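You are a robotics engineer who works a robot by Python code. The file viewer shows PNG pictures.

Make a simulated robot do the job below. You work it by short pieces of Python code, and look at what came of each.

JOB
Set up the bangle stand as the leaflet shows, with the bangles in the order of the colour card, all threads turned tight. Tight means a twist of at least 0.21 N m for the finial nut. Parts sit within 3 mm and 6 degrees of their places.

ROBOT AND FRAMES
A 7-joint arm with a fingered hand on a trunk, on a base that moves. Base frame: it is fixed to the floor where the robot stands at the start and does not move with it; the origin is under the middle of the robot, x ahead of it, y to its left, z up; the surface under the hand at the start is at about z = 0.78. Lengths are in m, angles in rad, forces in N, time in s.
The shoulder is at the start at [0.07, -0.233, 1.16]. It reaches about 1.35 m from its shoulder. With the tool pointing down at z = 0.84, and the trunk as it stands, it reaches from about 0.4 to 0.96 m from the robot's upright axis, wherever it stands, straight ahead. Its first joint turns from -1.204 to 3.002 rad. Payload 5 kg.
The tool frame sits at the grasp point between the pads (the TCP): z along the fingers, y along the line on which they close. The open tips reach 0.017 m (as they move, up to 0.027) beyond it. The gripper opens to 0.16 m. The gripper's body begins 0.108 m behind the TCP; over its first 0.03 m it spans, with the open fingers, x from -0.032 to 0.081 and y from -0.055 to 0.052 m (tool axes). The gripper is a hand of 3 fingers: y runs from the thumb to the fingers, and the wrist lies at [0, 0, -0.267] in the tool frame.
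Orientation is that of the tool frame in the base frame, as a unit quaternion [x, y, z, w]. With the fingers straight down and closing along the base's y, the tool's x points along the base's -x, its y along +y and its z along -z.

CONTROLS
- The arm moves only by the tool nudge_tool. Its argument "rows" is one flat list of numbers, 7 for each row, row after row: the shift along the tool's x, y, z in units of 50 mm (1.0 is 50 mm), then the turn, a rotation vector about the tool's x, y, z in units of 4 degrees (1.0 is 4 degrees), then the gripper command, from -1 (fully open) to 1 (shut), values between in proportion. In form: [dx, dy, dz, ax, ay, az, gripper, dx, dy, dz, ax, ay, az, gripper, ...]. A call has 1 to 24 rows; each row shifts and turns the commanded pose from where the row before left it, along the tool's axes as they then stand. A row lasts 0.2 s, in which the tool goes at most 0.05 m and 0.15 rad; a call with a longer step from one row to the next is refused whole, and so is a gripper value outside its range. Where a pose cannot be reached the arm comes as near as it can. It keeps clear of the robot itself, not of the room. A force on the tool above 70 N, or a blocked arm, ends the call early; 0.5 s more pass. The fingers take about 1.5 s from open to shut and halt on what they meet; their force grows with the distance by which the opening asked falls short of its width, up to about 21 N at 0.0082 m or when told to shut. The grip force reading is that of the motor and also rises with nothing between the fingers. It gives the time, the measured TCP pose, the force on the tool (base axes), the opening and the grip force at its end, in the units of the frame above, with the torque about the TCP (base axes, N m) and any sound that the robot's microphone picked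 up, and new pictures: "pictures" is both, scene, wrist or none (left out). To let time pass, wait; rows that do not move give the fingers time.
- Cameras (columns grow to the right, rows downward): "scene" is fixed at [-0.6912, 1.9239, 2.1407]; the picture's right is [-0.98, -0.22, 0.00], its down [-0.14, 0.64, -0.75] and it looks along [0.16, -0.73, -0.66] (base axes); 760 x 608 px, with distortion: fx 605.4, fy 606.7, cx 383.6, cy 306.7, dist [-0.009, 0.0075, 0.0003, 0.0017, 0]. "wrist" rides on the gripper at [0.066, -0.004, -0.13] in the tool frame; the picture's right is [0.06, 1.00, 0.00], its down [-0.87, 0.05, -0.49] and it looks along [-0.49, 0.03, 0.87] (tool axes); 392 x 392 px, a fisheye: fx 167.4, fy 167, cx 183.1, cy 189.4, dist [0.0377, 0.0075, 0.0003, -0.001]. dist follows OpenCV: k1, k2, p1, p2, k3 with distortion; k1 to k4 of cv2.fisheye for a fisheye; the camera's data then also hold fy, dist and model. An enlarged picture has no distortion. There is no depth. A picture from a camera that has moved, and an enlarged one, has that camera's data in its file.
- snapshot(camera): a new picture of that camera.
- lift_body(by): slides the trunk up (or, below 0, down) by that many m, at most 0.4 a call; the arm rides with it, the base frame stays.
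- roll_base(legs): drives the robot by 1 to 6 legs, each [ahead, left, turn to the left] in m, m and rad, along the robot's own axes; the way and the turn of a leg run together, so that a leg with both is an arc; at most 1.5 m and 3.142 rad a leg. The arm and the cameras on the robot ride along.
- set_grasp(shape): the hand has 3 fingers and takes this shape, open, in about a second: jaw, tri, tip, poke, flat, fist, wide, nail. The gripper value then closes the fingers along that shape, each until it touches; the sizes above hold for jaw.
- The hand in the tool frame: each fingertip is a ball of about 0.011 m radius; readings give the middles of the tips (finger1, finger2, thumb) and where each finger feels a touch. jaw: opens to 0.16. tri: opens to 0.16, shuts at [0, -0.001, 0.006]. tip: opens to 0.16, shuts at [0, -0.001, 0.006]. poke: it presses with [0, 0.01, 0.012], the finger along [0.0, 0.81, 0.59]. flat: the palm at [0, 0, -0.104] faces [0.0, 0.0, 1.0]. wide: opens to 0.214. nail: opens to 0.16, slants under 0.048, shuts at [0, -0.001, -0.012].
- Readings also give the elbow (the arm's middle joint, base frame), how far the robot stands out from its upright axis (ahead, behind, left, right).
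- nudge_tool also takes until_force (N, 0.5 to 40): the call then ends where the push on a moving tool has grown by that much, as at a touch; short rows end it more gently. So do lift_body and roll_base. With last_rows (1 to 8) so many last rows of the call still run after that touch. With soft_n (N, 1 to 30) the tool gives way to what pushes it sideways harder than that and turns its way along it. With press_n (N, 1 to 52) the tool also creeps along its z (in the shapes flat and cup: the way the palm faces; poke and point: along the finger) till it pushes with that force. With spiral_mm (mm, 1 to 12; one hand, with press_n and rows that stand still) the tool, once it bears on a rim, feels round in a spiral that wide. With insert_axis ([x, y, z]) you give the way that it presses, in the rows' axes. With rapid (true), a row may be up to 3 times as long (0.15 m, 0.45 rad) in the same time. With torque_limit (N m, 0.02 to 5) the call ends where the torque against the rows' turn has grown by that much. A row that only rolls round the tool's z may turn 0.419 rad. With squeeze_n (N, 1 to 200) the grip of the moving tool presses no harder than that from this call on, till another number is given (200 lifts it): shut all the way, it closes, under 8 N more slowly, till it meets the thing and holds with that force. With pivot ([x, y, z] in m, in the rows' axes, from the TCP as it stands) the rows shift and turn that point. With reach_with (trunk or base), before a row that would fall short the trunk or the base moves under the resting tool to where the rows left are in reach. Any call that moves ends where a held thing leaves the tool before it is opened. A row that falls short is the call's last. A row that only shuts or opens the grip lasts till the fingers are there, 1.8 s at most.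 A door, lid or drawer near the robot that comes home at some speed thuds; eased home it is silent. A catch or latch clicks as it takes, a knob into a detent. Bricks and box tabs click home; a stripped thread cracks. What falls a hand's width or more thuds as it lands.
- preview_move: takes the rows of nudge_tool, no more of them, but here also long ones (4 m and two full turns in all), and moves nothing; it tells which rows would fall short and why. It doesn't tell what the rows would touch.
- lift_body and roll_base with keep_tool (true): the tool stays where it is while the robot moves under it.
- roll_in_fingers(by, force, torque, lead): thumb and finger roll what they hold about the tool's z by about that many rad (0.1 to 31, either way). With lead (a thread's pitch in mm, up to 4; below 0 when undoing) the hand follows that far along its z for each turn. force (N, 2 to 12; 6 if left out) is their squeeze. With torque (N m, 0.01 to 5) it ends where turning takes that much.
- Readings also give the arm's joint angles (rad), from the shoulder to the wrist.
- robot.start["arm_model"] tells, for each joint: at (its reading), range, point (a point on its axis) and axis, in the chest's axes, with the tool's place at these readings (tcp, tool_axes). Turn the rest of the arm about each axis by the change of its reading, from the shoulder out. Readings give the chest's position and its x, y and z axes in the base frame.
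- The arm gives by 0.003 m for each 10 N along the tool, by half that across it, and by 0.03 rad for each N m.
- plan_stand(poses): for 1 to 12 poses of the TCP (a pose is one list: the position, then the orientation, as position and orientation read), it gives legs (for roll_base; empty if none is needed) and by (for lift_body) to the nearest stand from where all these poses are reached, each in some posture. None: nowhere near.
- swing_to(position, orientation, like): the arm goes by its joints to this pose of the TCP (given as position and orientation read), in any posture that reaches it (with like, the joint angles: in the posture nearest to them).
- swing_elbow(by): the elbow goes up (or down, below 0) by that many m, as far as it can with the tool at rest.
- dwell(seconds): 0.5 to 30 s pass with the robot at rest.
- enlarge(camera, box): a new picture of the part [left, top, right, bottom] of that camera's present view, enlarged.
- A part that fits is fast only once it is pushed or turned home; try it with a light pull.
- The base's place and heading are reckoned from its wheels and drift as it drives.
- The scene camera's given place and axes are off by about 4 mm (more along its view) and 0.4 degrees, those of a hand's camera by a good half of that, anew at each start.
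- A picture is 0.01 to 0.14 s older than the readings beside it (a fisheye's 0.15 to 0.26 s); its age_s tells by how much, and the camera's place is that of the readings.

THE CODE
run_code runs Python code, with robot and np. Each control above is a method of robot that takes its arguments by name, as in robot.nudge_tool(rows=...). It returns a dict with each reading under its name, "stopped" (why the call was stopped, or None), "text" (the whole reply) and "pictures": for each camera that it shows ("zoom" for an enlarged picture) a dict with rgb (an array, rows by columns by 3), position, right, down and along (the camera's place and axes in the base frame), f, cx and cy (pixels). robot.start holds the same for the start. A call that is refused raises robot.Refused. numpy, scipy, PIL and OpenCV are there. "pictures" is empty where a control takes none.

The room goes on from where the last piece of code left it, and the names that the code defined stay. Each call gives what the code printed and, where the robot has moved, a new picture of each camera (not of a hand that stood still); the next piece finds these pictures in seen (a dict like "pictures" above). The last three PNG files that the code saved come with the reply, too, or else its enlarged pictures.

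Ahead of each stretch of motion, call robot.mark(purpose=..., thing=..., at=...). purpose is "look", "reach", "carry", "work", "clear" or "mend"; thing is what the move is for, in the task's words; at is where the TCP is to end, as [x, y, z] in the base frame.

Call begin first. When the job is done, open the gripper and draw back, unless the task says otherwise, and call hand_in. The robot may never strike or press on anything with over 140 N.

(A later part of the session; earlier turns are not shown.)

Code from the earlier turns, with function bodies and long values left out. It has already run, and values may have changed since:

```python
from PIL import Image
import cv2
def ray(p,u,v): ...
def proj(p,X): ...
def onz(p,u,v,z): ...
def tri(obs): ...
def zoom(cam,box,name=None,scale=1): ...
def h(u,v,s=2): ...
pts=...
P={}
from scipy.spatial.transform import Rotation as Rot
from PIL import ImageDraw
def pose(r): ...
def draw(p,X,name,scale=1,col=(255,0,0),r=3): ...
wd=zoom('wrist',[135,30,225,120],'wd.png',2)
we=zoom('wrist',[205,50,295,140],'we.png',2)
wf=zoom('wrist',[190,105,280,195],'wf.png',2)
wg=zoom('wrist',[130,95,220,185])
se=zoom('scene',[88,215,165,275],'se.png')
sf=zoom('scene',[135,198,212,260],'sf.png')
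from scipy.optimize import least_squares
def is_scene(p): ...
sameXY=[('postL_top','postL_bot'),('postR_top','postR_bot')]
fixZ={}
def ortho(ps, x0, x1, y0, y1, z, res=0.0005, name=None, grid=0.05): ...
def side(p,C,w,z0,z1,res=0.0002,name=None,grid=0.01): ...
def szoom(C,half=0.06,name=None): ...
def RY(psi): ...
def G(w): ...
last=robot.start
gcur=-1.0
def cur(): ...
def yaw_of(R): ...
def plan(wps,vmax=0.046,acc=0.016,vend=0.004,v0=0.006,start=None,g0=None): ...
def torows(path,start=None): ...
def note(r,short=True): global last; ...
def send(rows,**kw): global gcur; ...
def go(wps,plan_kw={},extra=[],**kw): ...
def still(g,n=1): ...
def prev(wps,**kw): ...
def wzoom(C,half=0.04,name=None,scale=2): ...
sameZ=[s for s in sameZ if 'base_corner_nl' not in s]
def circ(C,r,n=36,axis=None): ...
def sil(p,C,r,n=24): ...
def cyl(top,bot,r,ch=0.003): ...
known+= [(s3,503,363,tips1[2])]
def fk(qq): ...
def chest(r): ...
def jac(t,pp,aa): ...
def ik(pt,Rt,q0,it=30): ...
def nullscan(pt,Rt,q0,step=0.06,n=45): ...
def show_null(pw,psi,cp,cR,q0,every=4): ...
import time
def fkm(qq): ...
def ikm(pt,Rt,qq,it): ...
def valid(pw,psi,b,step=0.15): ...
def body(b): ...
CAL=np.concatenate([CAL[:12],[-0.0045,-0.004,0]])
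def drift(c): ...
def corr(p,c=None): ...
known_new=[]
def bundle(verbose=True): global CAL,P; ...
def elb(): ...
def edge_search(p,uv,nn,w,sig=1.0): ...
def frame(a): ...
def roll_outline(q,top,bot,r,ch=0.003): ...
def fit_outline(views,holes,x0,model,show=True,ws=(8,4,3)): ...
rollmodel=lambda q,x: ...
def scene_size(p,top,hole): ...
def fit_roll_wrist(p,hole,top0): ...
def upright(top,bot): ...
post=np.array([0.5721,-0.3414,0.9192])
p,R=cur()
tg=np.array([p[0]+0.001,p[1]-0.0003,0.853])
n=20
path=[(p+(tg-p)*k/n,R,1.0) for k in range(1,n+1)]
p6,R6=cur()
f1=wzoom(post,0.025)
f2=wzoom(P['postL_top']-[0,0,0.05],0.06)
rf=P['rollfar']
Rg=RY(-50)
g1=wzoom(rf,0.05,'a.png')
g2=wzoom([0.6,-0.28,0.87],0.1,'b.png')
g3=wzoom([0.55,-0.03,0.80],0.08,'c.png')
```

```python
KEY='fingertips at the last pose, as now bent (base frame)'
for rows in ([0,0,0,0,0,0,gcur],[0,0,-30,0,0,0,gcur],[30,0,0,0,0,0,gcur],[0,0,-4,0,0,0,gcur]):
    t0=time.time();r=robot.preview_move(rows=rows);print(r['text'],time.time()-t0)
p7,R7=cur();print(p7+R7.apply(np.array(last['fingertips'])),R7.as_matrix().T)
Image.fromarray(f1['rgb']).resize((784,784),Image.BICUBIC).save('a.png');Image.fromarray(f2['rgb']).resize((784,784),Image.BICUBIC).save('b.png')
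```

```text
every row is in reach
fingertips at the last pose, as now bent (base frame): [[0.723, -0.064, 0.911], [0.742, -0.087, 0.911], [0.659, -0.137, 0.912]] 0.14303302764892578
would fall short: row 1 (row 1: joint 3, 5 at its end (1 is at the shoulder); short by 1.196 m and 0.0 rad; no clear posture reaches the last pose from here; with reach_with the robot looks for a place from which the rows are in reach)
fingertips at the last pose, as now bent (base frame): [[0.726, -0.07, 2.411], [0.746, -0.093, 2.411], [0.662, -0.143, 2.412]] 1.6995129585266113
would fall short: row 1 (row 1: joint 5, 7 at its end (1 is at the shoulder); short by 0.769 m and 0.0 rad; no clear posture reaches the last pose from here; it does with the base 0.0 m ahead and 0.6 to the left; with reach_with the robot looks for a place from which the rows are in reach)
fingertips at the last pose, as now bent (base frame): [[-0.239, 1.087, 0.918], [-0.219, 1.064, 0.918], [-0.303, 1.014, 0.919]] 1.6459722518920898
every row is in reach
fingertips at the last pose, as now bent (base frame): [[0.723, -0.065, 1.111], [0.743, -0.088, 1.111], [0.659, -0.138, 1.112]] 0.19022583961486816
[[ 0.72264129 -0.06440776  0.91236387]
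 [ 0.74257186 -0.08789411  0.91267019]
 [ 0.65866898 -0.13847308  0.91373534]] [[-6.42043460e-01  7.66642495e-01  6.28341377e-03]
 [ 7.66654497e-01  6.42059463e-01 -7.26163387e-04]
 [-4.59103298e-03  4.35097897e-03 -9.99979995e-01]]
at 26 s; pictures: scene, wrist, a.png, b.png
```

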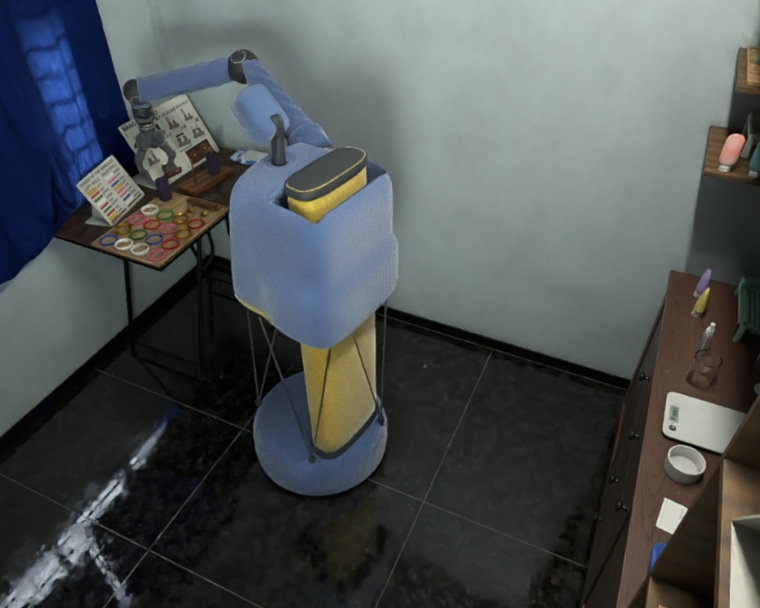

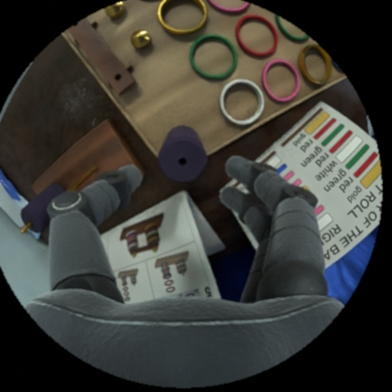

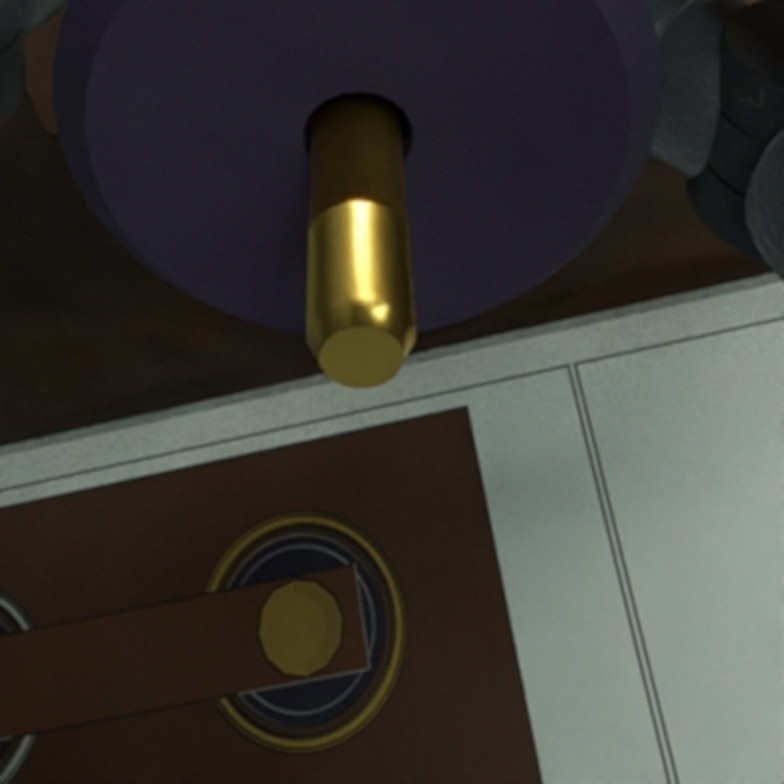

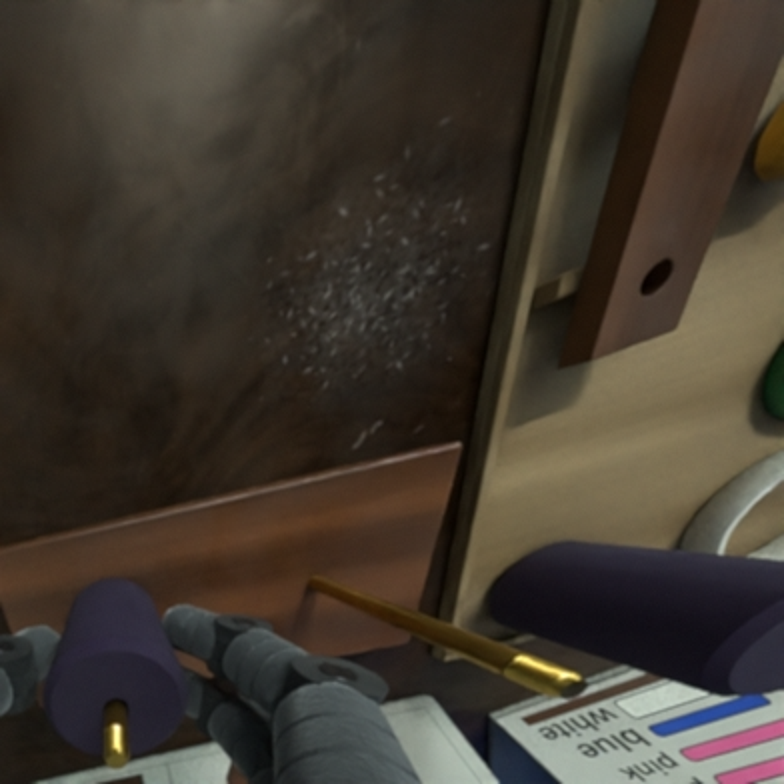

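```python
def read_cmd():
    f=lambda rows: np.array(robot.preview_move(rows=rows)[KEY])
    t0_=f([0,0,0,0,0,0,gcur]);z=-(f([0,0,-30,0,0,0,gcur])-t0_).mean(0);xx=(f([30,0,0,0,0,0,gcur])-t0_).mean(0)
    z/=np.linalg.norm(z);xx-=z*(xx@z);xx/=np.linalg.norm(xx);R=Rot.from_matrix(np.stack([xx,np.cross(z,xx),z],1))
    return (t0_-R.apply(np.array(last['fingertips']))).mean(0),R
CMD=None
def cmd():
    global CMD
    if CMD is None: CMD=read_cmd()
    return CMD
def send(rows,**kw):
    global gcur,CMD
    p,R=cmd()
    r=robot.nudge_tool(rows=rows,**kw);gcur=rows[-1]
    if r['stopped'] or 'press_n' in kw or 'soft_n' in kw or 'fell short' in r['text']: CMD=None
    else:
        for w in np.array(rows).reshape(-1,7): p=p+R.apply(w[:3]*0.05);R=R*Rot.from_rotvec(np.radians(w[3:6]*4))
        CMD=(p,R)
    return note(r)
def go(wps,plan_kw={},extra=[],**kw):
    st=cmd();rows=torows(plan(wps,start=st,**plan_kw),st)+extra
    assert len(rows)<=24*7,len(rows)/7
    return send(rows,**kw)
def prev(wps,**kw):
    st=cmd();rows=torows(plan(wps,start=st,**kw),st);print(len(rows)//7,'rows:',robot.preview_move(rows=rows)['text'].split('\n')[0])
def err():
    p,R=cur();c,C=cmd();return p-c,np.degrees((R*C.inv()).as_rotvec())
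print(cmd()[0],err())
s9=szoom([0.59,-0.285,0.87],0.09,'a.png')
print(proj(corr(s9),np.array([P[k] for k in ('postL_top','postR_top','postL_bot')])))

pts['rollfar'].append((g1,*h(375.5,406)));pts['barhole_near'].append((g3,*h(356,141)));pts['barhole_far']+=[(g3,*h(584,462)),(f2,*h(657,276))]
pts['postR_top']+=[(f1,*h(361,356)),(g2,*h(262,505))];pts['postL_top'].append((f2,*h(575,688)));pts['postL_bot']+=[(f2,*h(316,584)),(g2,*h(697,234))]
pts['speck'].append((g2,*h(671,63)))
CAMPRIOR=np.array([0.0011,-0.0005])
MT=np.array([[0.06,1,0],[-0.87,0.05,-0.49],[-0.49,0.03,0.87]]).T
PE={}
def pkey(p): return tuple(np.round(p['position'],3))
def bundle(verbose=True):
    global CAL,P,PE
    names=list(pts);keys=sorted({pkey(o[0]) for k in names for o in pts[k] if not is_scene(o[0])});nk=len(keys)
    x0=np.concatenate([CAL,np.zeros(6*nk)]+[tri([(corr(p),u,v) for p,u,v in pts[k]])[0] for k in names])
    def prep(p,u,v):
        M=np.stack([p['right'],p['down'],p['along']],1);U,_,Vt=np.linalg.svd(M);M=U@Vt
        return (M,M.T@ray(p,u,v)[1],np.array(p['position']),is_scene(p),is_scene(p) or p.get('old',False),-1 if is_scene(p) else keys.index(pkey(p)))
    rays={k:[prep(*o) for o in pts[k]] for k in names}
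    kn=[(prep(p,u,v),Y,True) for p,u,v,Y in known]+[(prep(p,u,v),Y,False) for p,u,v,Y in known_new]
    def res(x,show=False):
        c=x[:15];E=x[15:15+6*nk].reshape(-1,6);X=dict(zip(names,x[15+6*nk:].reshape(-1,3)));r=[]
        r+=list(c[:3]/0.007)+list(c[3:6]/[.004,.004,.01])+list(c[6:9]/0.004)+list(c[9:12]/0.0025)+list(c[12:]/0.02)
        r+=list(((MT@c[9:12])[:2]-CAMPRIOR)/0.0005)+list((E/[.002,.002,.002,.001,.001,.001]).ravel())
        Rs=Rot.from_rotvec(c[:3]).as_matrix();Rw=Rot.from_rotvec(c[6:9]).as_matrix();Rz,tz=drift(c)
        def one(ob,Y,sig):
            M,dc,o,sc_,old,ki=ob
            R_,t=(Rs,c[3:6]) if sc_ else (Rw,c[9:12])
            dd=M@(R_@dc);o=o+M@t
            if ki>=0:
                w=E[ki];dd=dd+np.array([w[1]*dd[2]-w[2]*dd[1],w[2]*dd[0]-w[0]*dd[2],w[0]*dd[1]-w[1]*dd[0]]);dd/=np.sqrt(dd@dd);o=o+w[3:]
            if old: dd=Rz@dd;o=Rz@o+tz
            v=Y-o;return (v-dd*(v@dd))/sig
        for k in names:
            es=[]
            for ob in rays[k]:
                sg=0.0005
                e=one(ob,X[k],sg);r+=list(e);es.append(round(float(np.linalg.norm(e))*sg*1e3,1))
            if show: print(k,X[k].round(4),es)
        for ob,Y,old in kn:
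            e=one(ob,Rz@Y+tz if old else Y,0.0015);r+=list(e)
            if show: print('known',(e*1.5).round(1),end=' ')
        for a,b in sameZ: r.append((X[a][2]-X[b][2])/0.0005)
        for a,b in sameXY: r+=list((X[a][:2]-X[b][:2])/0.0004)
        for a,(z,s) in fixZ.items(): r.append((X[a][2]-z)/s)
        r.append((np.linalg.norm(X['postL_top']-X['postR_top'])-0.12)/0.0004)
        return np.array(r)
    s=least_squares(res,x0,loss='soft_l1',f_scale=2,x_scale=1e-3,max_nfev=25)
    CAL=s.x[:15];P=dict(zip(names,s.x[15+6*nk:].reshape(-1,3)));PE=dict(zip(keys,s.x[15:15+6*nk].reshape(-1,6)))
    if verbose:
        res(s.x,True);print()
        for k,w in PE.items(): print([float(v) for v in k],np.degrees(w[:3]).round(2),(w[3:]*1e3).round(1))
    print('cal',np.degrees(CAL[:3]).round(2),(CAL[3:6]*1e3).round(1),np.degrees(CAL[6:9]).round(2),(CAL[9:12]*1e3).round(1),'drift',(CAL[12:14]*1e3).round(1),np.degrees(CAL[14]).round(2),round(s.cost,1))
bundle()
```

```text
[ 0.6965145  -0.10575961  0.91698654] (array([-1.45004425e-05, -9.40386158e-04,  1.61345580e-03]), array([0.02034012, 0.13544695, 0.06687241]))
[[184.18551964 228.2564499 ]
 [491.10829349  58.12781652]
 [271.43673778 606.30545798]]
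barhole_near [ 0.4405 -0.0602  0.8103] [0.3, 0.5, 0.3, 0.2]
barhole_far [ 0.5572 -0.0869  0.8101] [0.2, 0.5, 0.3, 0.2, 0.8, 0.4, 0.5]
nut_near [ 0.4709 -0.0088  0.8127] [0.6, 0.7]
nut_far [ 0.5393 -0.0254  0.8125] [0.3, 0.3]
rollnear [ 0.6285 -0.0869  0.8797] [0.2, 0.2, 0.3]
rollfar [ 0.6929 -0.1014  0.8798] [0.3, 0.1, 0.5, 0.2, 0.3, 0.3]
postL_top [ 0.6099 -0.2264  0.9204] [0.7, 0.1, 0.5, 0.1, 0.7, 0.4, 0.3]
postR_top [ 0.5699 -0.3396  0.9203] [1.0, 0.1, 0.9, 0.3, 0.4, 0.3]
postL_bot [ 0.6101 -0.2266  0.8035] [0.7, 0.3, 0.2, 1.2, 0.3, 1.1, 1.8]
postR_bot [ 0.5701 -0.3394  0.8033] [0.6, 0.3, 0.2, 0.4]
base_corner_nr [ 0.4981 -0.3809  0.8026] [0.7, 0.4, 0.6]
base_corner_fr [ 0.598  -0.4152  0.8041] [0.2, 0.2]
tray_corner [ 0.4    -0.0837  0.7924] [0.4, 0.5, 0.4]
speck [ 0.5577 -0.1771  0.7822] [0.4, 0.1, 0.9, 0.3, 0.8]
speck2 [ 0.5683 -0.1498  0.7822] [0.3, 1.8, 0.4, 0.4]
tray_nl [0.4962 0.3464 0.7918] [0.2, 0.8, 0.4]
tray_fl [0.8155 0.2729 0.7925] [0.2, 0.7, 0.9]
c1 [0.8823 0.0932 0.9128] [0.3, 0.4]
c2 [ 0.8809 -0.0314  0.9126] [0.2, 0.3]
c3 [0.8205 0.0947 0.8069] [0.1, 0.1]
c4 [ 0.8194 -0.0297  0.8069] [0.5, 0.2, 0.4, 0.8]
roll_held [ 0.6297 -0.0854  0.8792] [0.6, 0.6]
roll_held2 [0.4296 0.0848 1.0389] [0.3, 0.3]
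roll_held3 [ 0.5759 -0.337   1.0235] [0.0, 0.0]
known [0.3 0.  0.3] known [0.9 0.3 0.6] known [ 0.3  0.8 -1.1] known [1.2 0.6 0.3] 
[0.372, 0.119, 1.133] [-0.08  0.03 -0.11] [-0.6 -0.3  0. ]
[0.512, -0.308, 0.988] [ 0.05  0.05 -0.03] [0.2 1.  0.2]
[0.516, -0.304, 1.117] [-0.04  0.02  0.05] [ 0.2 -0.7  0.1]
[0.567, -0.071, 1.056] [ 0.07 -0.13 -0.04] [ 0.4 -1.1 -1. ]
[0.57, -0.071, 0.973] [ 0.04  0.01 -0.  ] [-0.   1.5  0. ]
[0.597, 0.073, 1.222] [ 0.06 -0.05  0.1 ] [0.8 0.6 0.4]
[0.651, -0.058, 1.049] [0.03 0.05 0.03] [0.2 0.1 0.1]
cal [0.38 0.38 0.27] [-0.5 -1.   3.8] [-0.08  0.22  0.13] [-0.2 -0.7 -0.4] drift [-5.9 -5.2] -0.36 58.7
at 26 s; pictures: scene, wrist, a.png
```

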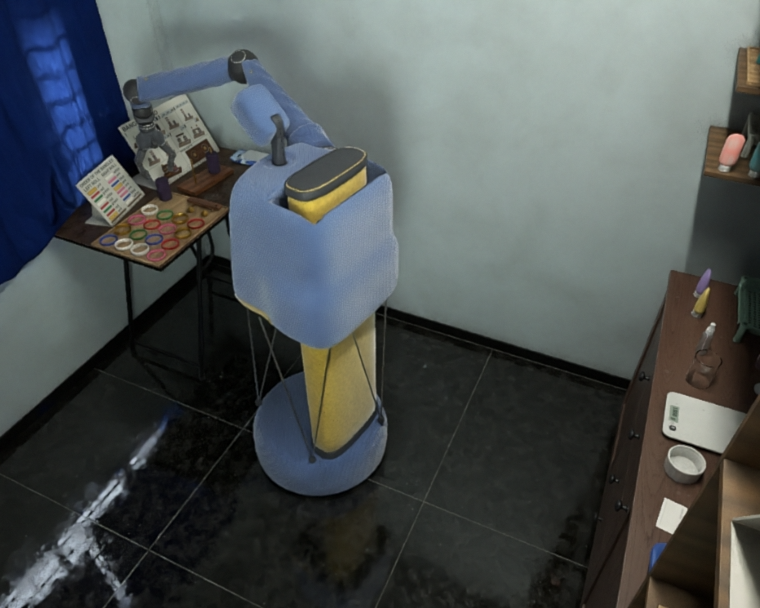

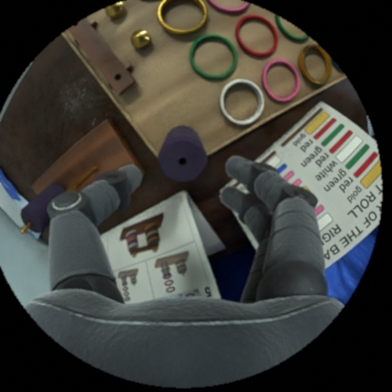

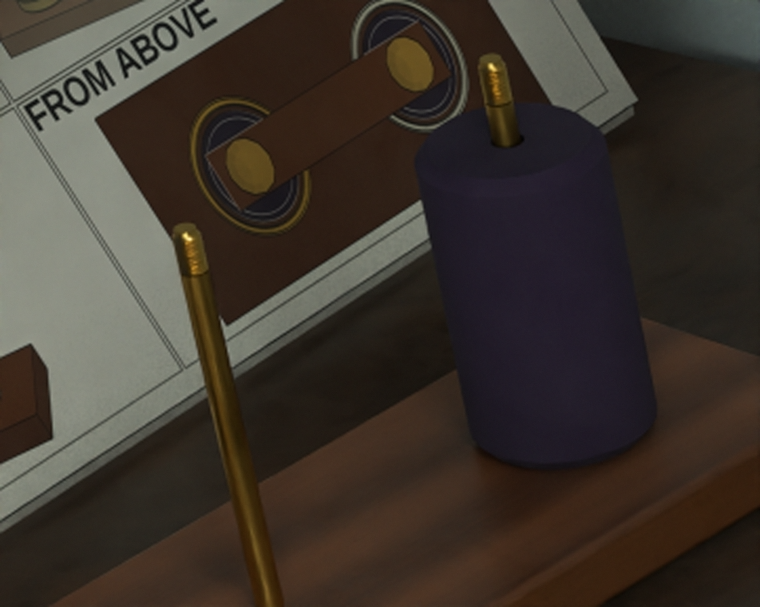

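```python
rf=P['rollfar'];Rg=RY(-50)
tg=np.array([rf[0],rf[1],0.842])-Rg.apply([-0.0004,0.0015,0])
r=go([dict(p=[tg[0],tg[1],0.897],R=Rg,v=0.03,r=0.01),dict(p=tg,v=0.03)],extra=still(1.0,1),squeeze_n=15);print(tg,err())
p8,R8=cur()
h1=wzoom(p8,0.05,'a.png')
top,bot=fit_roll_wrist(h1,None,p8+R8.apply([-0.0005,0.0019,-0.037]))
print(top,bot,R8.inv().apply(top-p8),R8.inv().apply(bot-p8))
```

```text
t28.9 p [ 0.6918 -0.1019  0.8435] yaw -50.1 tilt [-0.26  0.25] F [0.1, -0.5, 0.3] T [-0.01, -0.05, -0.04] open 0.0441 gf 14.9 stop None
    touch: [[0.0121, 0.0254, 0.0064], [-0.0115, 0.028, 0.0056], [-0.0005, -0.024, 0.0053]] | joints allow a turn about the tool's z of: [1.745, -4.538] | stops so far: 1
[ 0.69145044 -0.1020656   0.842     ] (array([0.00034956, 0.0001656 , 0.0015    ]), array([ 0.24916914,  0.26316724, -0.0545574 ]))
[ 0.6945364  -0.10188806  0.88087588] [ 0.69361774 -0.10250289  0.78887588] [-0.00151289  0.00207839 -0.03738764] [-0.0019725   0.00104616  0.05461206]
at 29 s; pictures: scene, wrist, a.png
```

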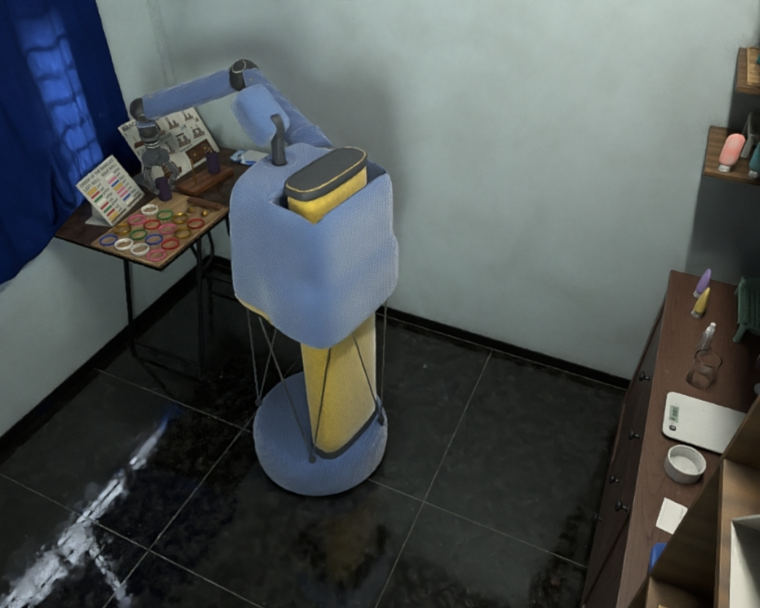

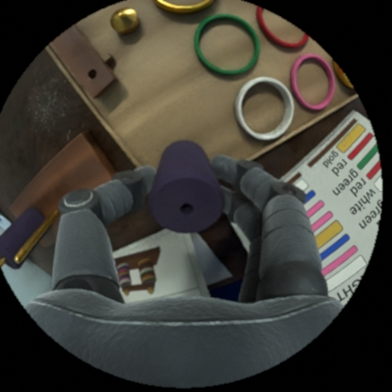

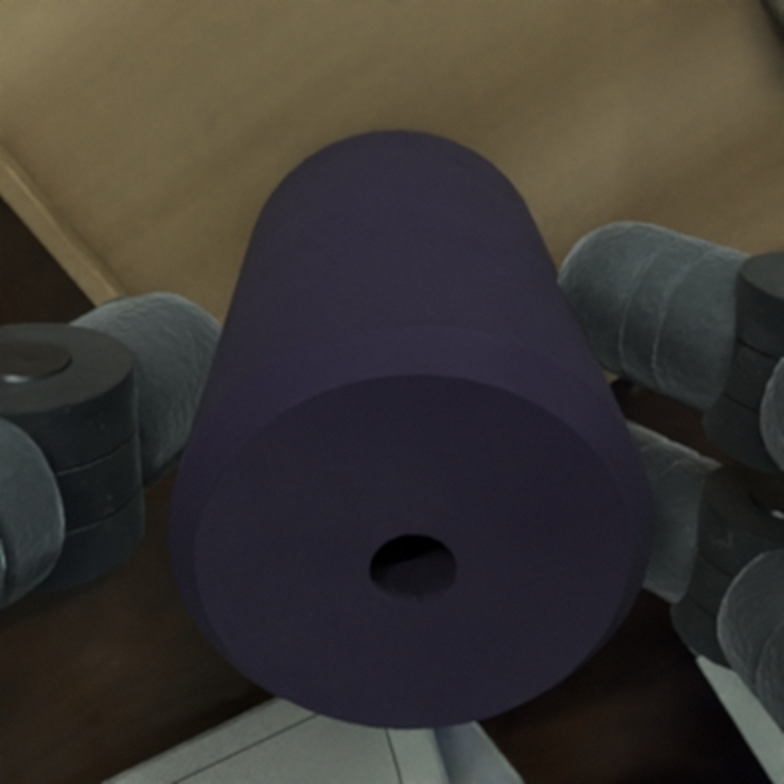

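```python
off=R8.inv().apply(bot-p8)
pL=P['postL_top'];tg=pL+[0,0,0.008]-Rg.apply(off)-[0,0,0.001]
robot.mark(purpose='carry',thing='roll onto the left post',at=[float(tg[0]),float(tg[1]),0.858])
c=cmd()[0]
r=go([dict(p=[c[0],c[1],1.005],R=Rg,r=0.06),dict(p=[tg[0],tg[1],1.005],r=0.02),dict(p=tg)]);elb();print(err())
p9,R9=cur()
i1=wzoom(p9+[0,0,-0.01],0.06);s10=szoom(pL+[0,0,0.04],0.08)
top,bot=fit_roll_wrist(i1,None,p9+R9.apply([-0.0015,0.002,-0.037]))
print(top,bot,R9.inv().apply(top-p9),R9.inv().apply(bot-p9),'bot-post',(bot-pL)*1e3)
y,t,e=scene_size(s10,top,proj(corr(s10),top)[0]);print('scene lateral top, bottom',y[0]*1e3,(y[0]+y[2])*1e3,e,y[1]*1e3)
line=np.array([[*pL[:2],z] for z in np.arange(0.8035,0.921,0.0117)])
draw(corr(i1),np.vstack([line,circ(bot+[0,0,.004],0.027),circ(top,0.0046,12)]),'a.png',2,r=1);draw(corr(s10),np.vstack([line,circ(bot+[0,0,.004],0.027),[bot]]),'b.png',r=1)
```

```text
t31.4 p [ 0.6066 -0.2264  0.9822] yaw -50.1 tilt [-0.15 -0.06] F [0.5, -0.1, -0.8] T [0.02, 0.02, -0.02] open 0.0442 gf 15.6 stop None
    touch: [[0.012, 0.0252, 0.0057], [-0.0123, 0.0267, 0.0062], [-0.0008, -0.0242, 0.0054]] | joints allow a turn about the tool's z of: [1.745, -4.189] | stops so far: 1
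   elbow [0.1656, -0.2127, 1.4128] wall 0.281 j [2.147, 0.515, -2.285, 1.346, -1.292, 0.562, 1.206] trunk [-0.549, 0.391]
(array([-0.00121241, -0.00083711,  0.00014096]), array([-0.05543322,  0.15230151, -0.05455755]))
[ 0.60884229 -0.22538673  1.02118041] [ 0.60735649 -0.22592675  0.92918041] [-0.00062518  0.002266   -0.0389872 ] [-0.00017412  0.00102478  0.05301691] bot-post [-2.52521579  0.47470623  8.73343252]
scene lateral top, bottom -0.5660908474516997 1.0299943131717322 [-0.85700751 -0.51530392  0.        ] -1.659137466155499
at 31 s; pictures: scene, wrist, a.png, b.png
```

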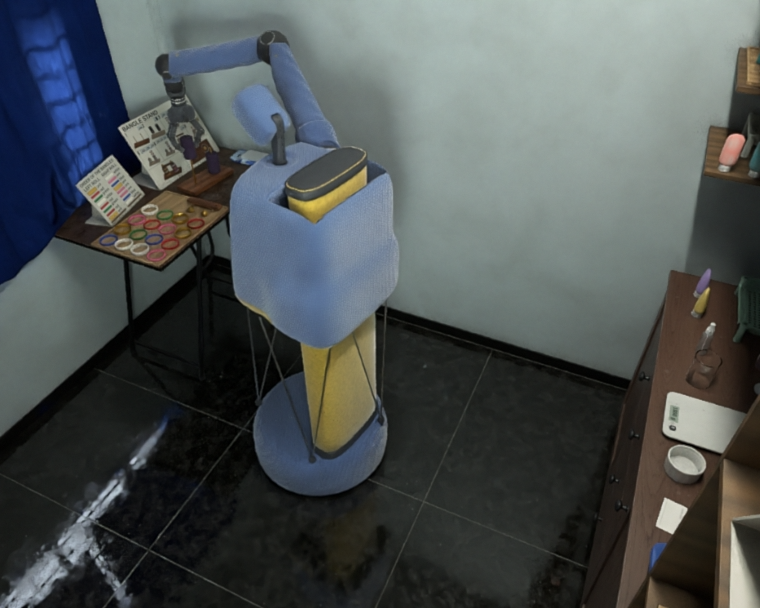

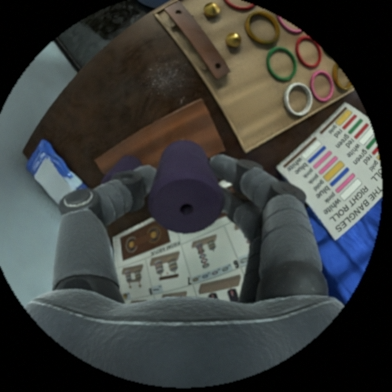

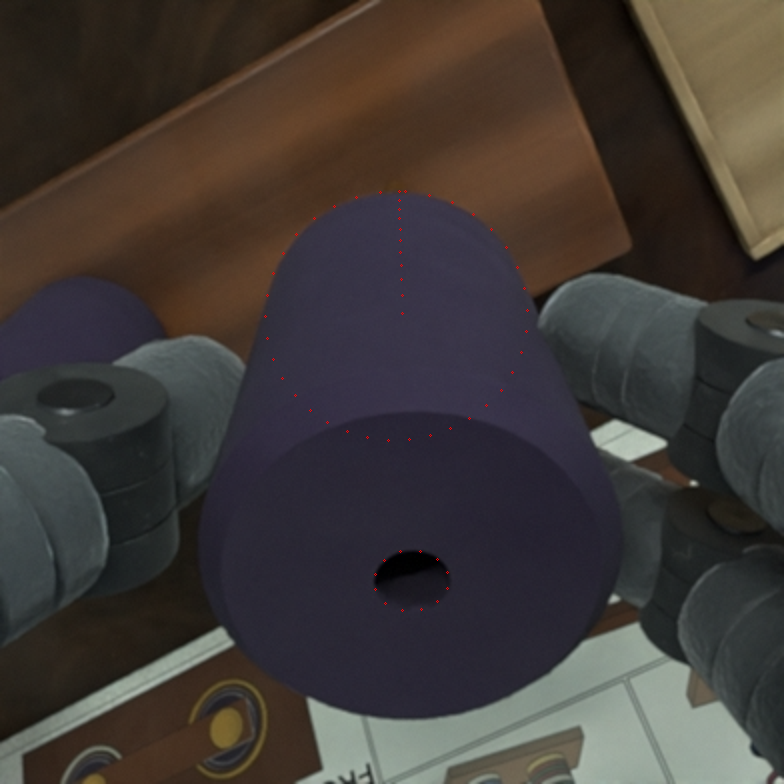

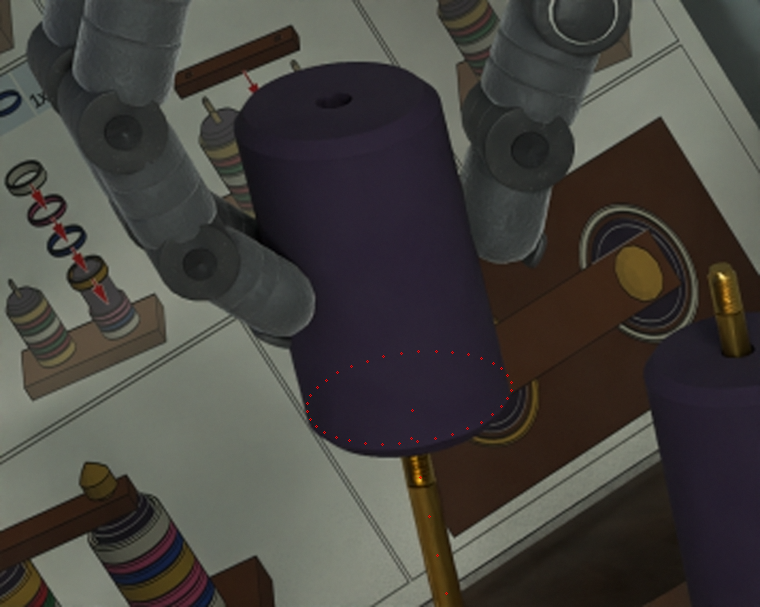

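```python
c,C=cmd();dR=upright(top,bot)
shift=np.array([0.0019,0.0001,0])
base_=bot+shift+dR.apply(p9-bot)+(c-p9)
t1=base_-[0,0,0.004];t2=base_-[0,0,0.029];Rn=dR*C
path=[(t1,Rn,1.0)]+[(t1+(t2-t1)*k/6,Rn,1.0) for k in range(1,7)]
r=send(torows(path,cmd()),until_force=3);print(t2)
```

```text
t33.3 p [ 0.6085 -0.2272  0.953 ] yaw -50.1 tilt [0.71 0.17] F [-0.3, -0.3, -0.9] T [-0.04, 0.01, -0.02] open 0.0442 gf 14.7 stop None
    touch: [[0.0128, 0.0246, 0.0063], [-0.0123, 0.0266, 0.0061], [-0.0014, -0.0238, 0.0048]] | joints allow a turn about the tool's z of: [1.745, -4.363] | stops so far: 1
[ 0.60885643 -0.225774    0.95303623]
at 33 s; pictures: scene, wrist
```

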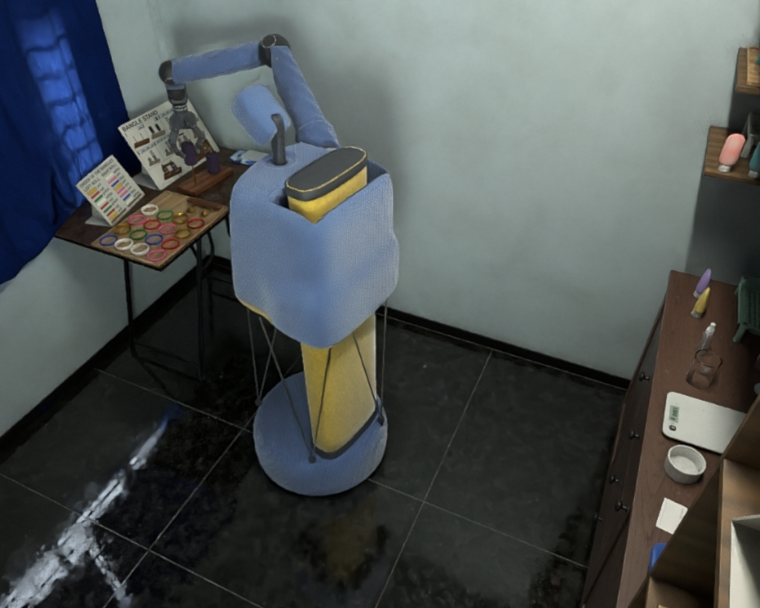

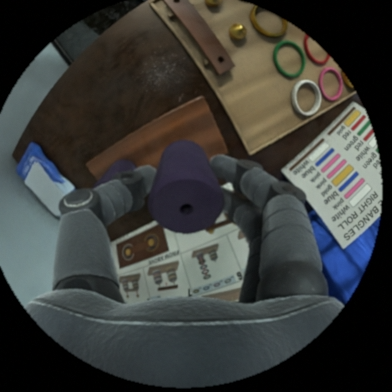

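```python
c,C=cmd();tg=np.array([c[0]-0.0002,c[1],0.853])
n=20;path=[(c+(tg-c)*k/n,C,1.0) for k in range(1,n+1)]
r=send(torows(path,cmd()),until_force=4);elb()
s11=szoom(pL-[0,0,0.06],0.09,'a.png')
```

```text
t38.0 p [ 0.6095 -0.2275  0.8579] yaw -50.1 tilt [0.71 0.17] F [-2.4, 0.6, 1.4] T [0.04, 0.04, 0.01] open 0.0447 gf 14.7 stop stopped in row 20: the force on the tool changed by as much as was asked; the commanded pose now lies on the row's line, as far along as the tool got
    touch: [[0.0118, 0.0254, 0.0061], [-0.0112, 0.0263, 0.0063], [-0.0006, -0.0252, 0.0044]] | joints allow a turn about the tool's z of: [1.745, -4.363] | stops so far: 1 | stopped in row 20: the force on the tool changed by as much as was asked; the commanded pose now lies on the row's line, as far along as the tool got
   elbow [0.1835, -0.2435, 1.3352] wall 0.254 j [1.984, 0.565, -2.225, 1.381, -1.203, 0.41, 1.255] trunk [-0.549, 0.391]
at 38 s; pictures: scene, wrist, a.png
```

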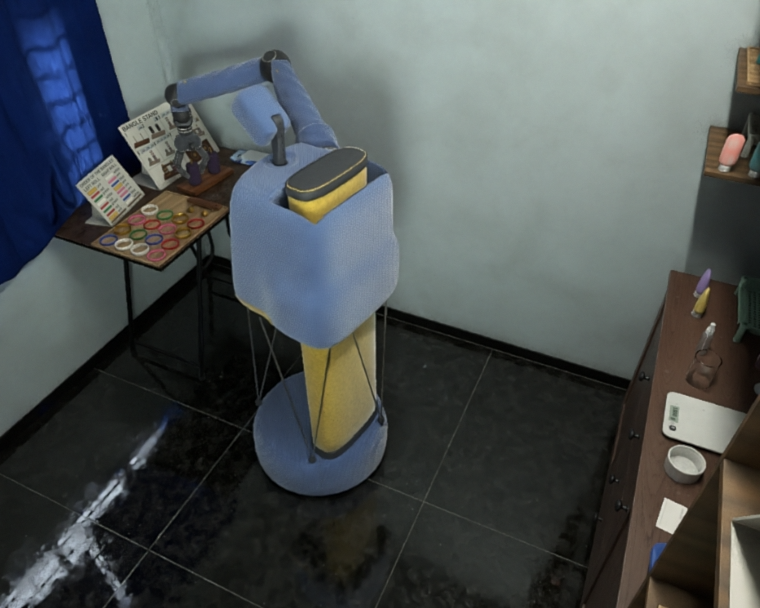

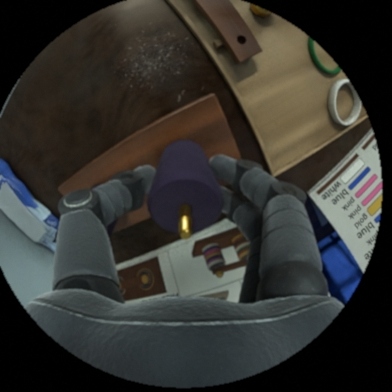

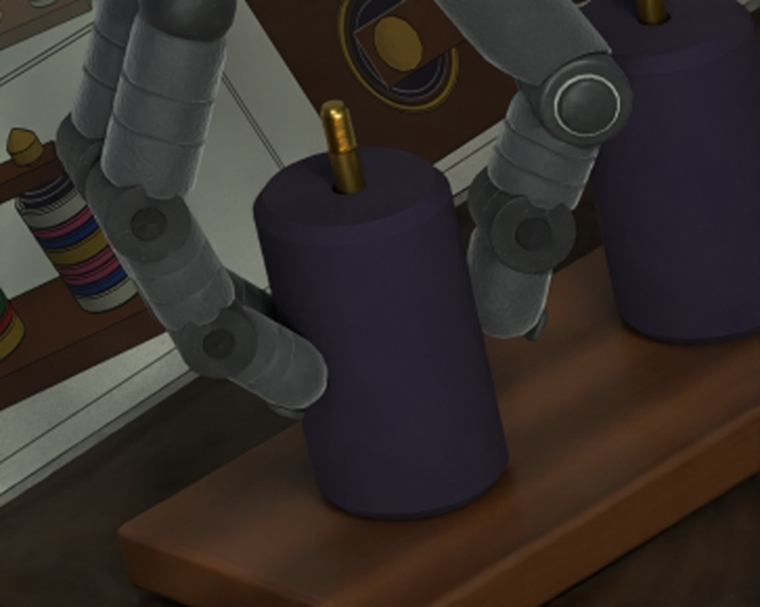

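```python
p10,R10=cur()
j1=wzoom(pL,0.025)
s12=szoom(p10+[0,0,0.06],0.1)
# the hand's y-z plane as seen by the scene camera
def plane_view(p,O,ex,ez,w0,w1,z0,z1,res,name,grid=0.01):
    q=corr(p);ss=np.arange(w0,w1,res);zs=np.arange(z1,z0,-res);S_,Z=np.meshgrid(ss,zs)
    W=O+S_.reshape(-1,1)*ex+Z.reshape(-1,1)*ez
    uv=proj(q,W).astype(np.float32).reshape(S_.shape+(2,))
    out=cv2.remap(p['rgb'],uv[...,0],uv[...,1],cv2.INTER_CUBIC);out=(255*(out/255.)**0.65).astype(np.uint8)
    im=Image.fromarray(out);dr=ImageDraw.Draw(im)
    for g in np.arange(np.ceil(z0/grid)*grid,z1,grid):
        v=(z1-g)/res;dr.line([0,v,10,v],fill=(255,255,0));dr.text((12,v-5),'%d'%round(g*1e3),fill=(255,255,0))
    for g in np.arange(np.ceil(w0/grid)*grid,w1,grid):
        u=(g-w0)/res;dr.line([u,0,u,10],fill=(255,255,0));dr.text((u-6,12),'%d'%round(g*1e3),fill=(255,255,0))
    im.save(name)
plane_view(s12,p10,R10.apply([0,-1,0]),R10.apply([0,0,-1]),-0.11,0.11,-0.06,0.15,0.00025,'c.png')
Rz,tz=drift(CAL)
raw={'r0c0':('red',633,795),'r0c1':('gold',476,762),'r0c2':('red',323,727),'r0c3':('pink',167,693),
'r1c0':('gold',668,639),'r1c1':('pink',511,605),'r1c2':('blue',357,571),'r1c3':('white',197,537),
'r2c0':('green',701,483),'r2c1':('red',546,449),'r2c2':('green',390,415),'r2c3':('white',232,379),
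'r3c0':('white',736,327),'r3c1':('pink',579,295),'r3c2':('gold',424,258),'r3c3':('blue',270,226)}
ZF=0.7875
def ring_outline(q,c,R,H,z0,rnd=0.0012):
    from scipy.spatial import ConvexHull
    X=np.vstack([circ([c[0],c[1],z0+a*H],R-b*rnd,120) for a,b in ((0,1.6),(.1,.6),(.3,.1),(.5,0),(.7,.1),(.9,.6),(1,1.6))])
    uv=proj(q,X);Hh=ConvexHull(uv);return uv[Hh.vertices],Hh.equations
def inview(p,X,m=10):
    uv=proj(corr(p),X);H,W=p['rgb'].shape[:2];return ((uv[:,0]>m)&(uv[:,0]<W-m)&(uv[:,1]>m)&(uv[:,1]<H-m)).mean()
B={}
for k,(col,u,v) in raw.items():
    c=Rz@np.array([0.88-u*0-v*0.0005,0.38-u*0.0005,0])+tz
    H=0.014 if col in('gold','white') else 0.008
    vs=[p for p in (wd,we,wf,wg,se,sf) if inview(p,circ([c[0],c[1],0.792],0.034))>0.7]
    y=fit_outline(vs,[],[c[0],c[1],0.034,H,ZF],lambda q,y: ring_outline(q,y[:2],y[2],y[3],y[4]),show=(k=='r1c0'),ws=(6,3,2))
    B[k]=dict(col=col,c=y[:2].copy(),H=H);print(k,col,len(vs),(y*1e3).round(1))
```

```text
r0c0 red 2 [481.9  56.5  34.1   8.6 785.4]
r0c1 gold 3 [496.  136.   32.   15.6 786.4]
r0c2 red 2 [516.  211.4  34.    8.9 786.1]
r0c3 pink 3 [530.4 292.6  33.4   8.9 790. ]
r1c0 gold 2 [558.4  39.6  34.1  13.4 785.8]
r1c1 pink 2 [573.7 117.4  31.7  11.9 785.5]
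r1c2 blue 3 [593.3 193.8  34.    8.9 785.9]
r1c3 white 3 [609.2 275.3  31.6  14.8 788.1]
r2c0 green 2 [636.   21.7  34.1   8.6 785.5]
r2c1 red 3 [653.4  98.7  34.2   8.6 785.6]
r2c2 green 2 [670.9 176.   34.3   8.5 785.6]
r2c3 white 2 [687.1 256.9  31.7  16.8 787.4]
r3c0 white 2 [710.9   6.6  34.   14.4 787.9]
r3c1 pink 2 [727.6  82.9  32.8  10.4 786.5]
r3c2 gold 3 [744.2 162.6  32.   15.4 787.4]
r3c3 blue 2 [761.8 239.   33.8   9.2 788.5]
at 38 s; pictures: c.png, a.png, b.png
```

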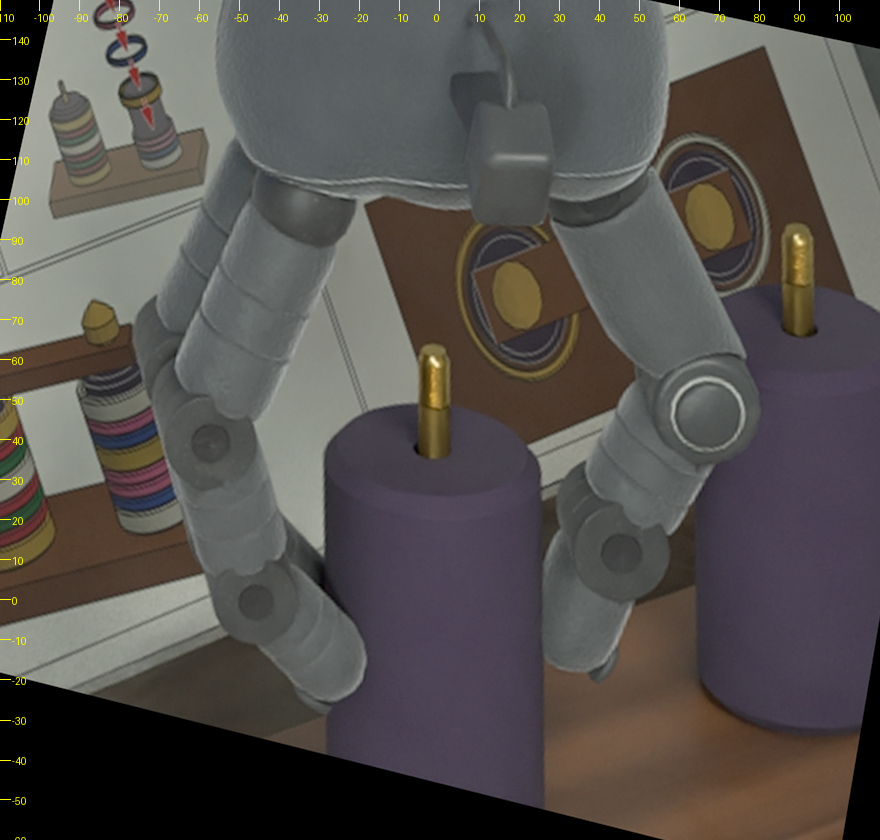

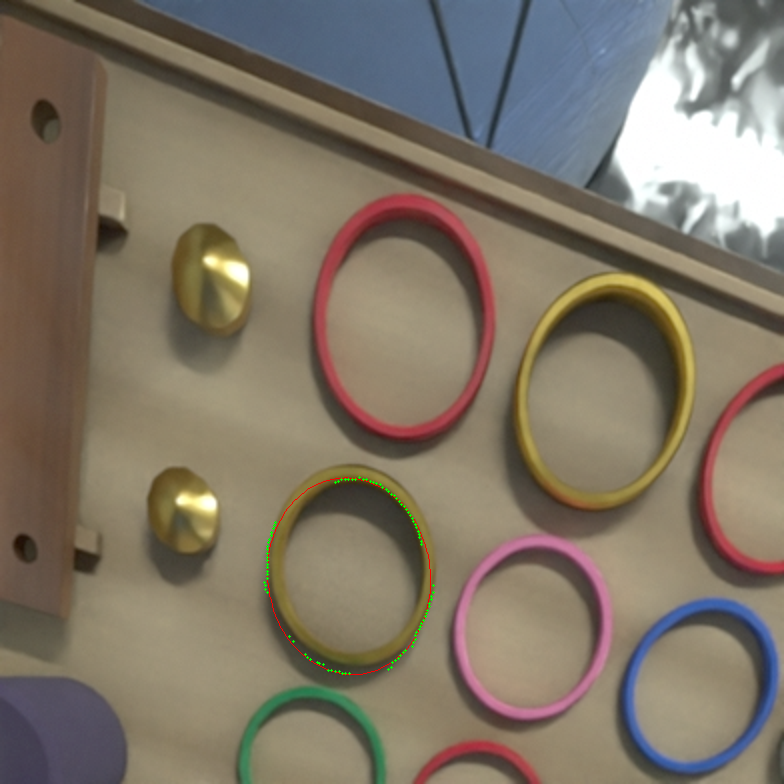

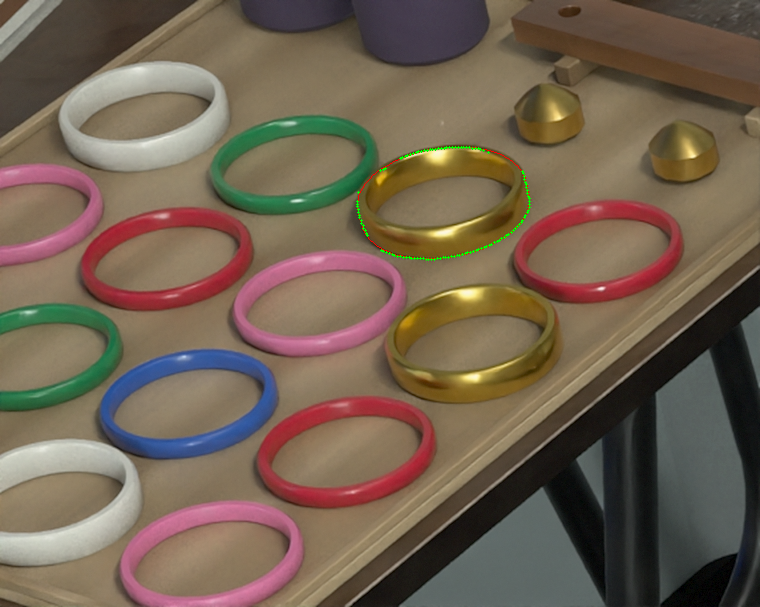

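```python
ZF=0.7857
for k,(col,u,v) in raw.items():
    c=(Rz@np.array([0.88-v*0.0005,0.38-u*0.0005,0])+tz)[:2]
    H=0.0135 if col in('gold','white') else 0.0085
    vs=[p for p in (se,sf) if inview(p,circ([c[0],c[1],0.792],0.034),0)>0.7]
    y=fit_outline(vs,[],c,lambda q,y: ring_outline(q,y[:2],0.0341,H,ZF),show=False,ws=(6,3,2))
    print(k,col,(y*1e3).round(1),'vs ortho',((y-c)*1e3).round(1),'vs joint fit',((y-B[k]['c'])*1e3).round(1))
    B[k]['c']=y;B[k]['H']=H
import itertools,functools
tA,tB,tC=P['tray_corner'][:2],P['tray_nl'][:2],P['tray_fl'][:2]
ey=(tB-tA)/np.linalg.norm(tB-tA);ex=np.array([ey[1],-ey[0]]);LY=(tB-tA)@ey;LX=(tC-tA)@ex;print(LX,LY,np.degrees(np.arctan2(ex[1],ex[0])))
def hand_spheres(w=0.070):
    yf=w/2+0.0097-0.0013;yt=-(w/2+0.0125)-0.0013;S=[]
    for sx in(-.015,.015):
        S+=[(sx,yf+s*.707,0.0115+s*.707,0.0097) for s in (0,.005,.01,.015)]+[(sx,yf+.008,0.005,0.005),(sx,yf+0.016,0.03,0.014)]
    S+=[(0,yt-s*.45,0.0125+s*.89,0.011) for s in (0,.005,.01,.015)]+[(0,yt-.009,0.007,0.005)]
    return np.array(S)
HS=hand_spheres();PSI=np.arange(-75,201,5)
def dcyl(X,c,R,H):
    return np.hypot(np.maximum(np.linalg.norm(X[:,:2]-c,axis=1)-R,0),np.maximum(X[:,2]-H,0))
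CL={}
for k in B:
    d={}
    for j in list(B)+['fix']: d[j]=[]
    for ps in PSI:
        R=RY(ps);X=np.c_[B[k]['c']+R.apply(np.c_[HS[:,:2],0*HS[:,0]])[:,:2],HS[:,2]]
        for j in B: d[j].append((dcyl(X,B[j]['c'],0.0341,B[j]['H'])-HS[:,3]).min())
        a=(X[:,:2]-tA)@ex;b=(X[:,:2]-tA)@ey
        m=np.minimum(np.minimum(a,LX-a),np.minimum(b,LY-b))
        dr=np.hypot(np.maximum(np.abs(m-0.0025)-0.0025,0),np.maximum(X[:,2]-0.0065,0))-HS[:,3]
        dr=np.where(m<0,-1,dr)
        d['fix'].append(min(dr.min(),*[(dcyl(X,P[n][:2],0.014,0.022)-HS[:,3]).min() for n in('nut_near','nut_far')]))
    CL[k]={j:np.array(v) for j,v in d.items()}
@functools.lru_cache(None)
def clear(k,rem): return np.min([CL[k]['fix']]+[CL[k][j] for j in rem if j!=k],0)
SEQ=['gold','red','green','red','white','green','red','gold','white','blue','pink','pink','gold','blue','pink','white']
def pick_cost(k,rem):
    c=clear(k,rem);cost=np.maximum(0.006-c,0)**2*1e6+np.maximum(np.abs(PSI-70)-50,0)*0.04+np.abs(PSI-70)*0.004
    i=cost.argmin();return cost[i],PSI[i],c[i]
@functools.lru_cache(None)
def best(rem):
    if not rem: return 0,()
    i=16-len(rem);o=[]
    for k in rem:
        if B[k]['col']==SEQ[i]:
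            c,ps,cl=pick_cost(k,rem);c2,rest=best(rem-{k});o.append((c+c2,((k,int(ps),round(cl*1e3,1)),)+rest))
    return min(o)
cost,PLAN=best(frozenset(B));print(cost)
rem=frozenset(B)
for (k,ps,cl),col in zip(PLAN,SEQ):
    c=clear(k,rem);print(col,k,ps,cl,'ok yaws',[int(p) for p in PSI[c>0.004]]);rem=rem-{k}
```

```text
r0c0 red [481.6  56.9] vs ortho [ 4.  -2.1] vs joint fit [-0.3  0.3]
r0c1 gold [498.7 134.4] vs ortho [ 4. -3.] vs joint fit [ 2.7 -1.6]
r0c2 red [516.7 210.7] vs ortho [ 4. -3.] vs joint fit [ 0.6 -0.7]
r0c3 pink [533.7 287.7] vs ortho [ 3.6 -4. ] vs joint fit [ 3.3 -4.9]
r1c0 gold [558.5  39.7] vs ortho [ 3.  -1.3] vs joint fit [0.1 0. ]
r1c1 pink [576.4 115.7] vs ortho [ 3.4 -3.7] vs joint fit [ 2.8 -1.7]
r1c2 blue [593.7 193.3] vs ortho [ 3.2 -3. ] vs joint fit [ 0.4 -0.5]
r1c3 white [611.2 271.2] vs ortho [ 3.2 -4.9] vs joint fit [ 2. -4.]
r2c0 green [635.8  21.9] vs ortho [ 2.4 -2.1] vs joint fit [-0.2  0.2]
r2c1 red [653.2  98.7] vs ortho [ 2.3 -2.7] vs joint fit [-0.2 -0.1]
r2c2 green [670.7 176. ] vs ortho [ 2.3 -3.3] vs joint fit [-0.2 -0. ]
r2c3 white [688.8 252.7] vs ortho [ 1.9 -5.5] vs joint fit [ 1.7 -4.2]
r3c0 white [713.8   2.9] vs ortho [ 2.5 -3.2] vs joint fit [ 2.9 -3.7]
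r3c1 pink [730.4  80.8] vs ortho [ 2.6 -3.7] vs joint fit [ 2.8 -2.1]
r3c2 gold [747.3 158.7] vs ortho [ 0.5 -3.1] vs joint fit [ 3.1 -3.9]
r3c3 blue [765.3 235.1] vs ortho [ 2.  -3.6] vs joint fit [ 3.4 -3.9]
0.327636394008476 0.44068316981379807 -12.61784022141106
481.81004151877556
gold r0c1 -55 -2.9 ok yaws []
red r0c0 -40 9.2 ok yaws [-45, -40, -35]
green r2c0 130 4.6 ok yaws [130]
red r2c1 130 4.2 ok yaws [130]
white r1c3 120 -2.1 ok yaws []
green r2c2 130 4.0 ok yaws []
red r0c2 200 1.4 ok yaws []
gold r1c0 70 27.6 ok yaws [-75, -70, 40, 45, 50, 55, 60, 65, 70, 75, 80, 85, 90, 95, 100, 105, 110, 115, 120]
white r2c3 115 4.1 ok yaws [115]
blue r3c3 125 -4.5 ok yaws []
pink r0c3 130 -4.5 ok yaws []
pink r1c1 70 28.2 ok yaws [-75, -70, -65, 40, 45, 50, 55, 60, 65, 70, 75, 80, 85, 90, 95, 100, 105, 110, 115, 120, 125, 130]
gold r3c2 20 0.5 ok yaws []
blue r1c2 70 53.0 ok yaws [-75, -70, -65, -60, -55, -50, -45, -40, -35, -30, -25, -20, -15, -10, -5, 0, 5, 10, 15, 20, 25, 30, 35, 40, 45, 50, 55, 60, 65, 70, 75, 80, 85, 90, 95, 100, 105, 110, 115, 120, 125, 130, 135, 140, 145, 150, 155, 160, 165, 170, 175, 180, 185, 190, 195, 200]
pink r3c1 20 -0.0 ok yaws []
white r3c0 10 6.6 ok yaws [-20, -15, -10, -5, 0, 5, 10, 145, 150, 155, 160, 165, 170, 175]
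at 38 s; pictures: none, as the robot has not moved
```

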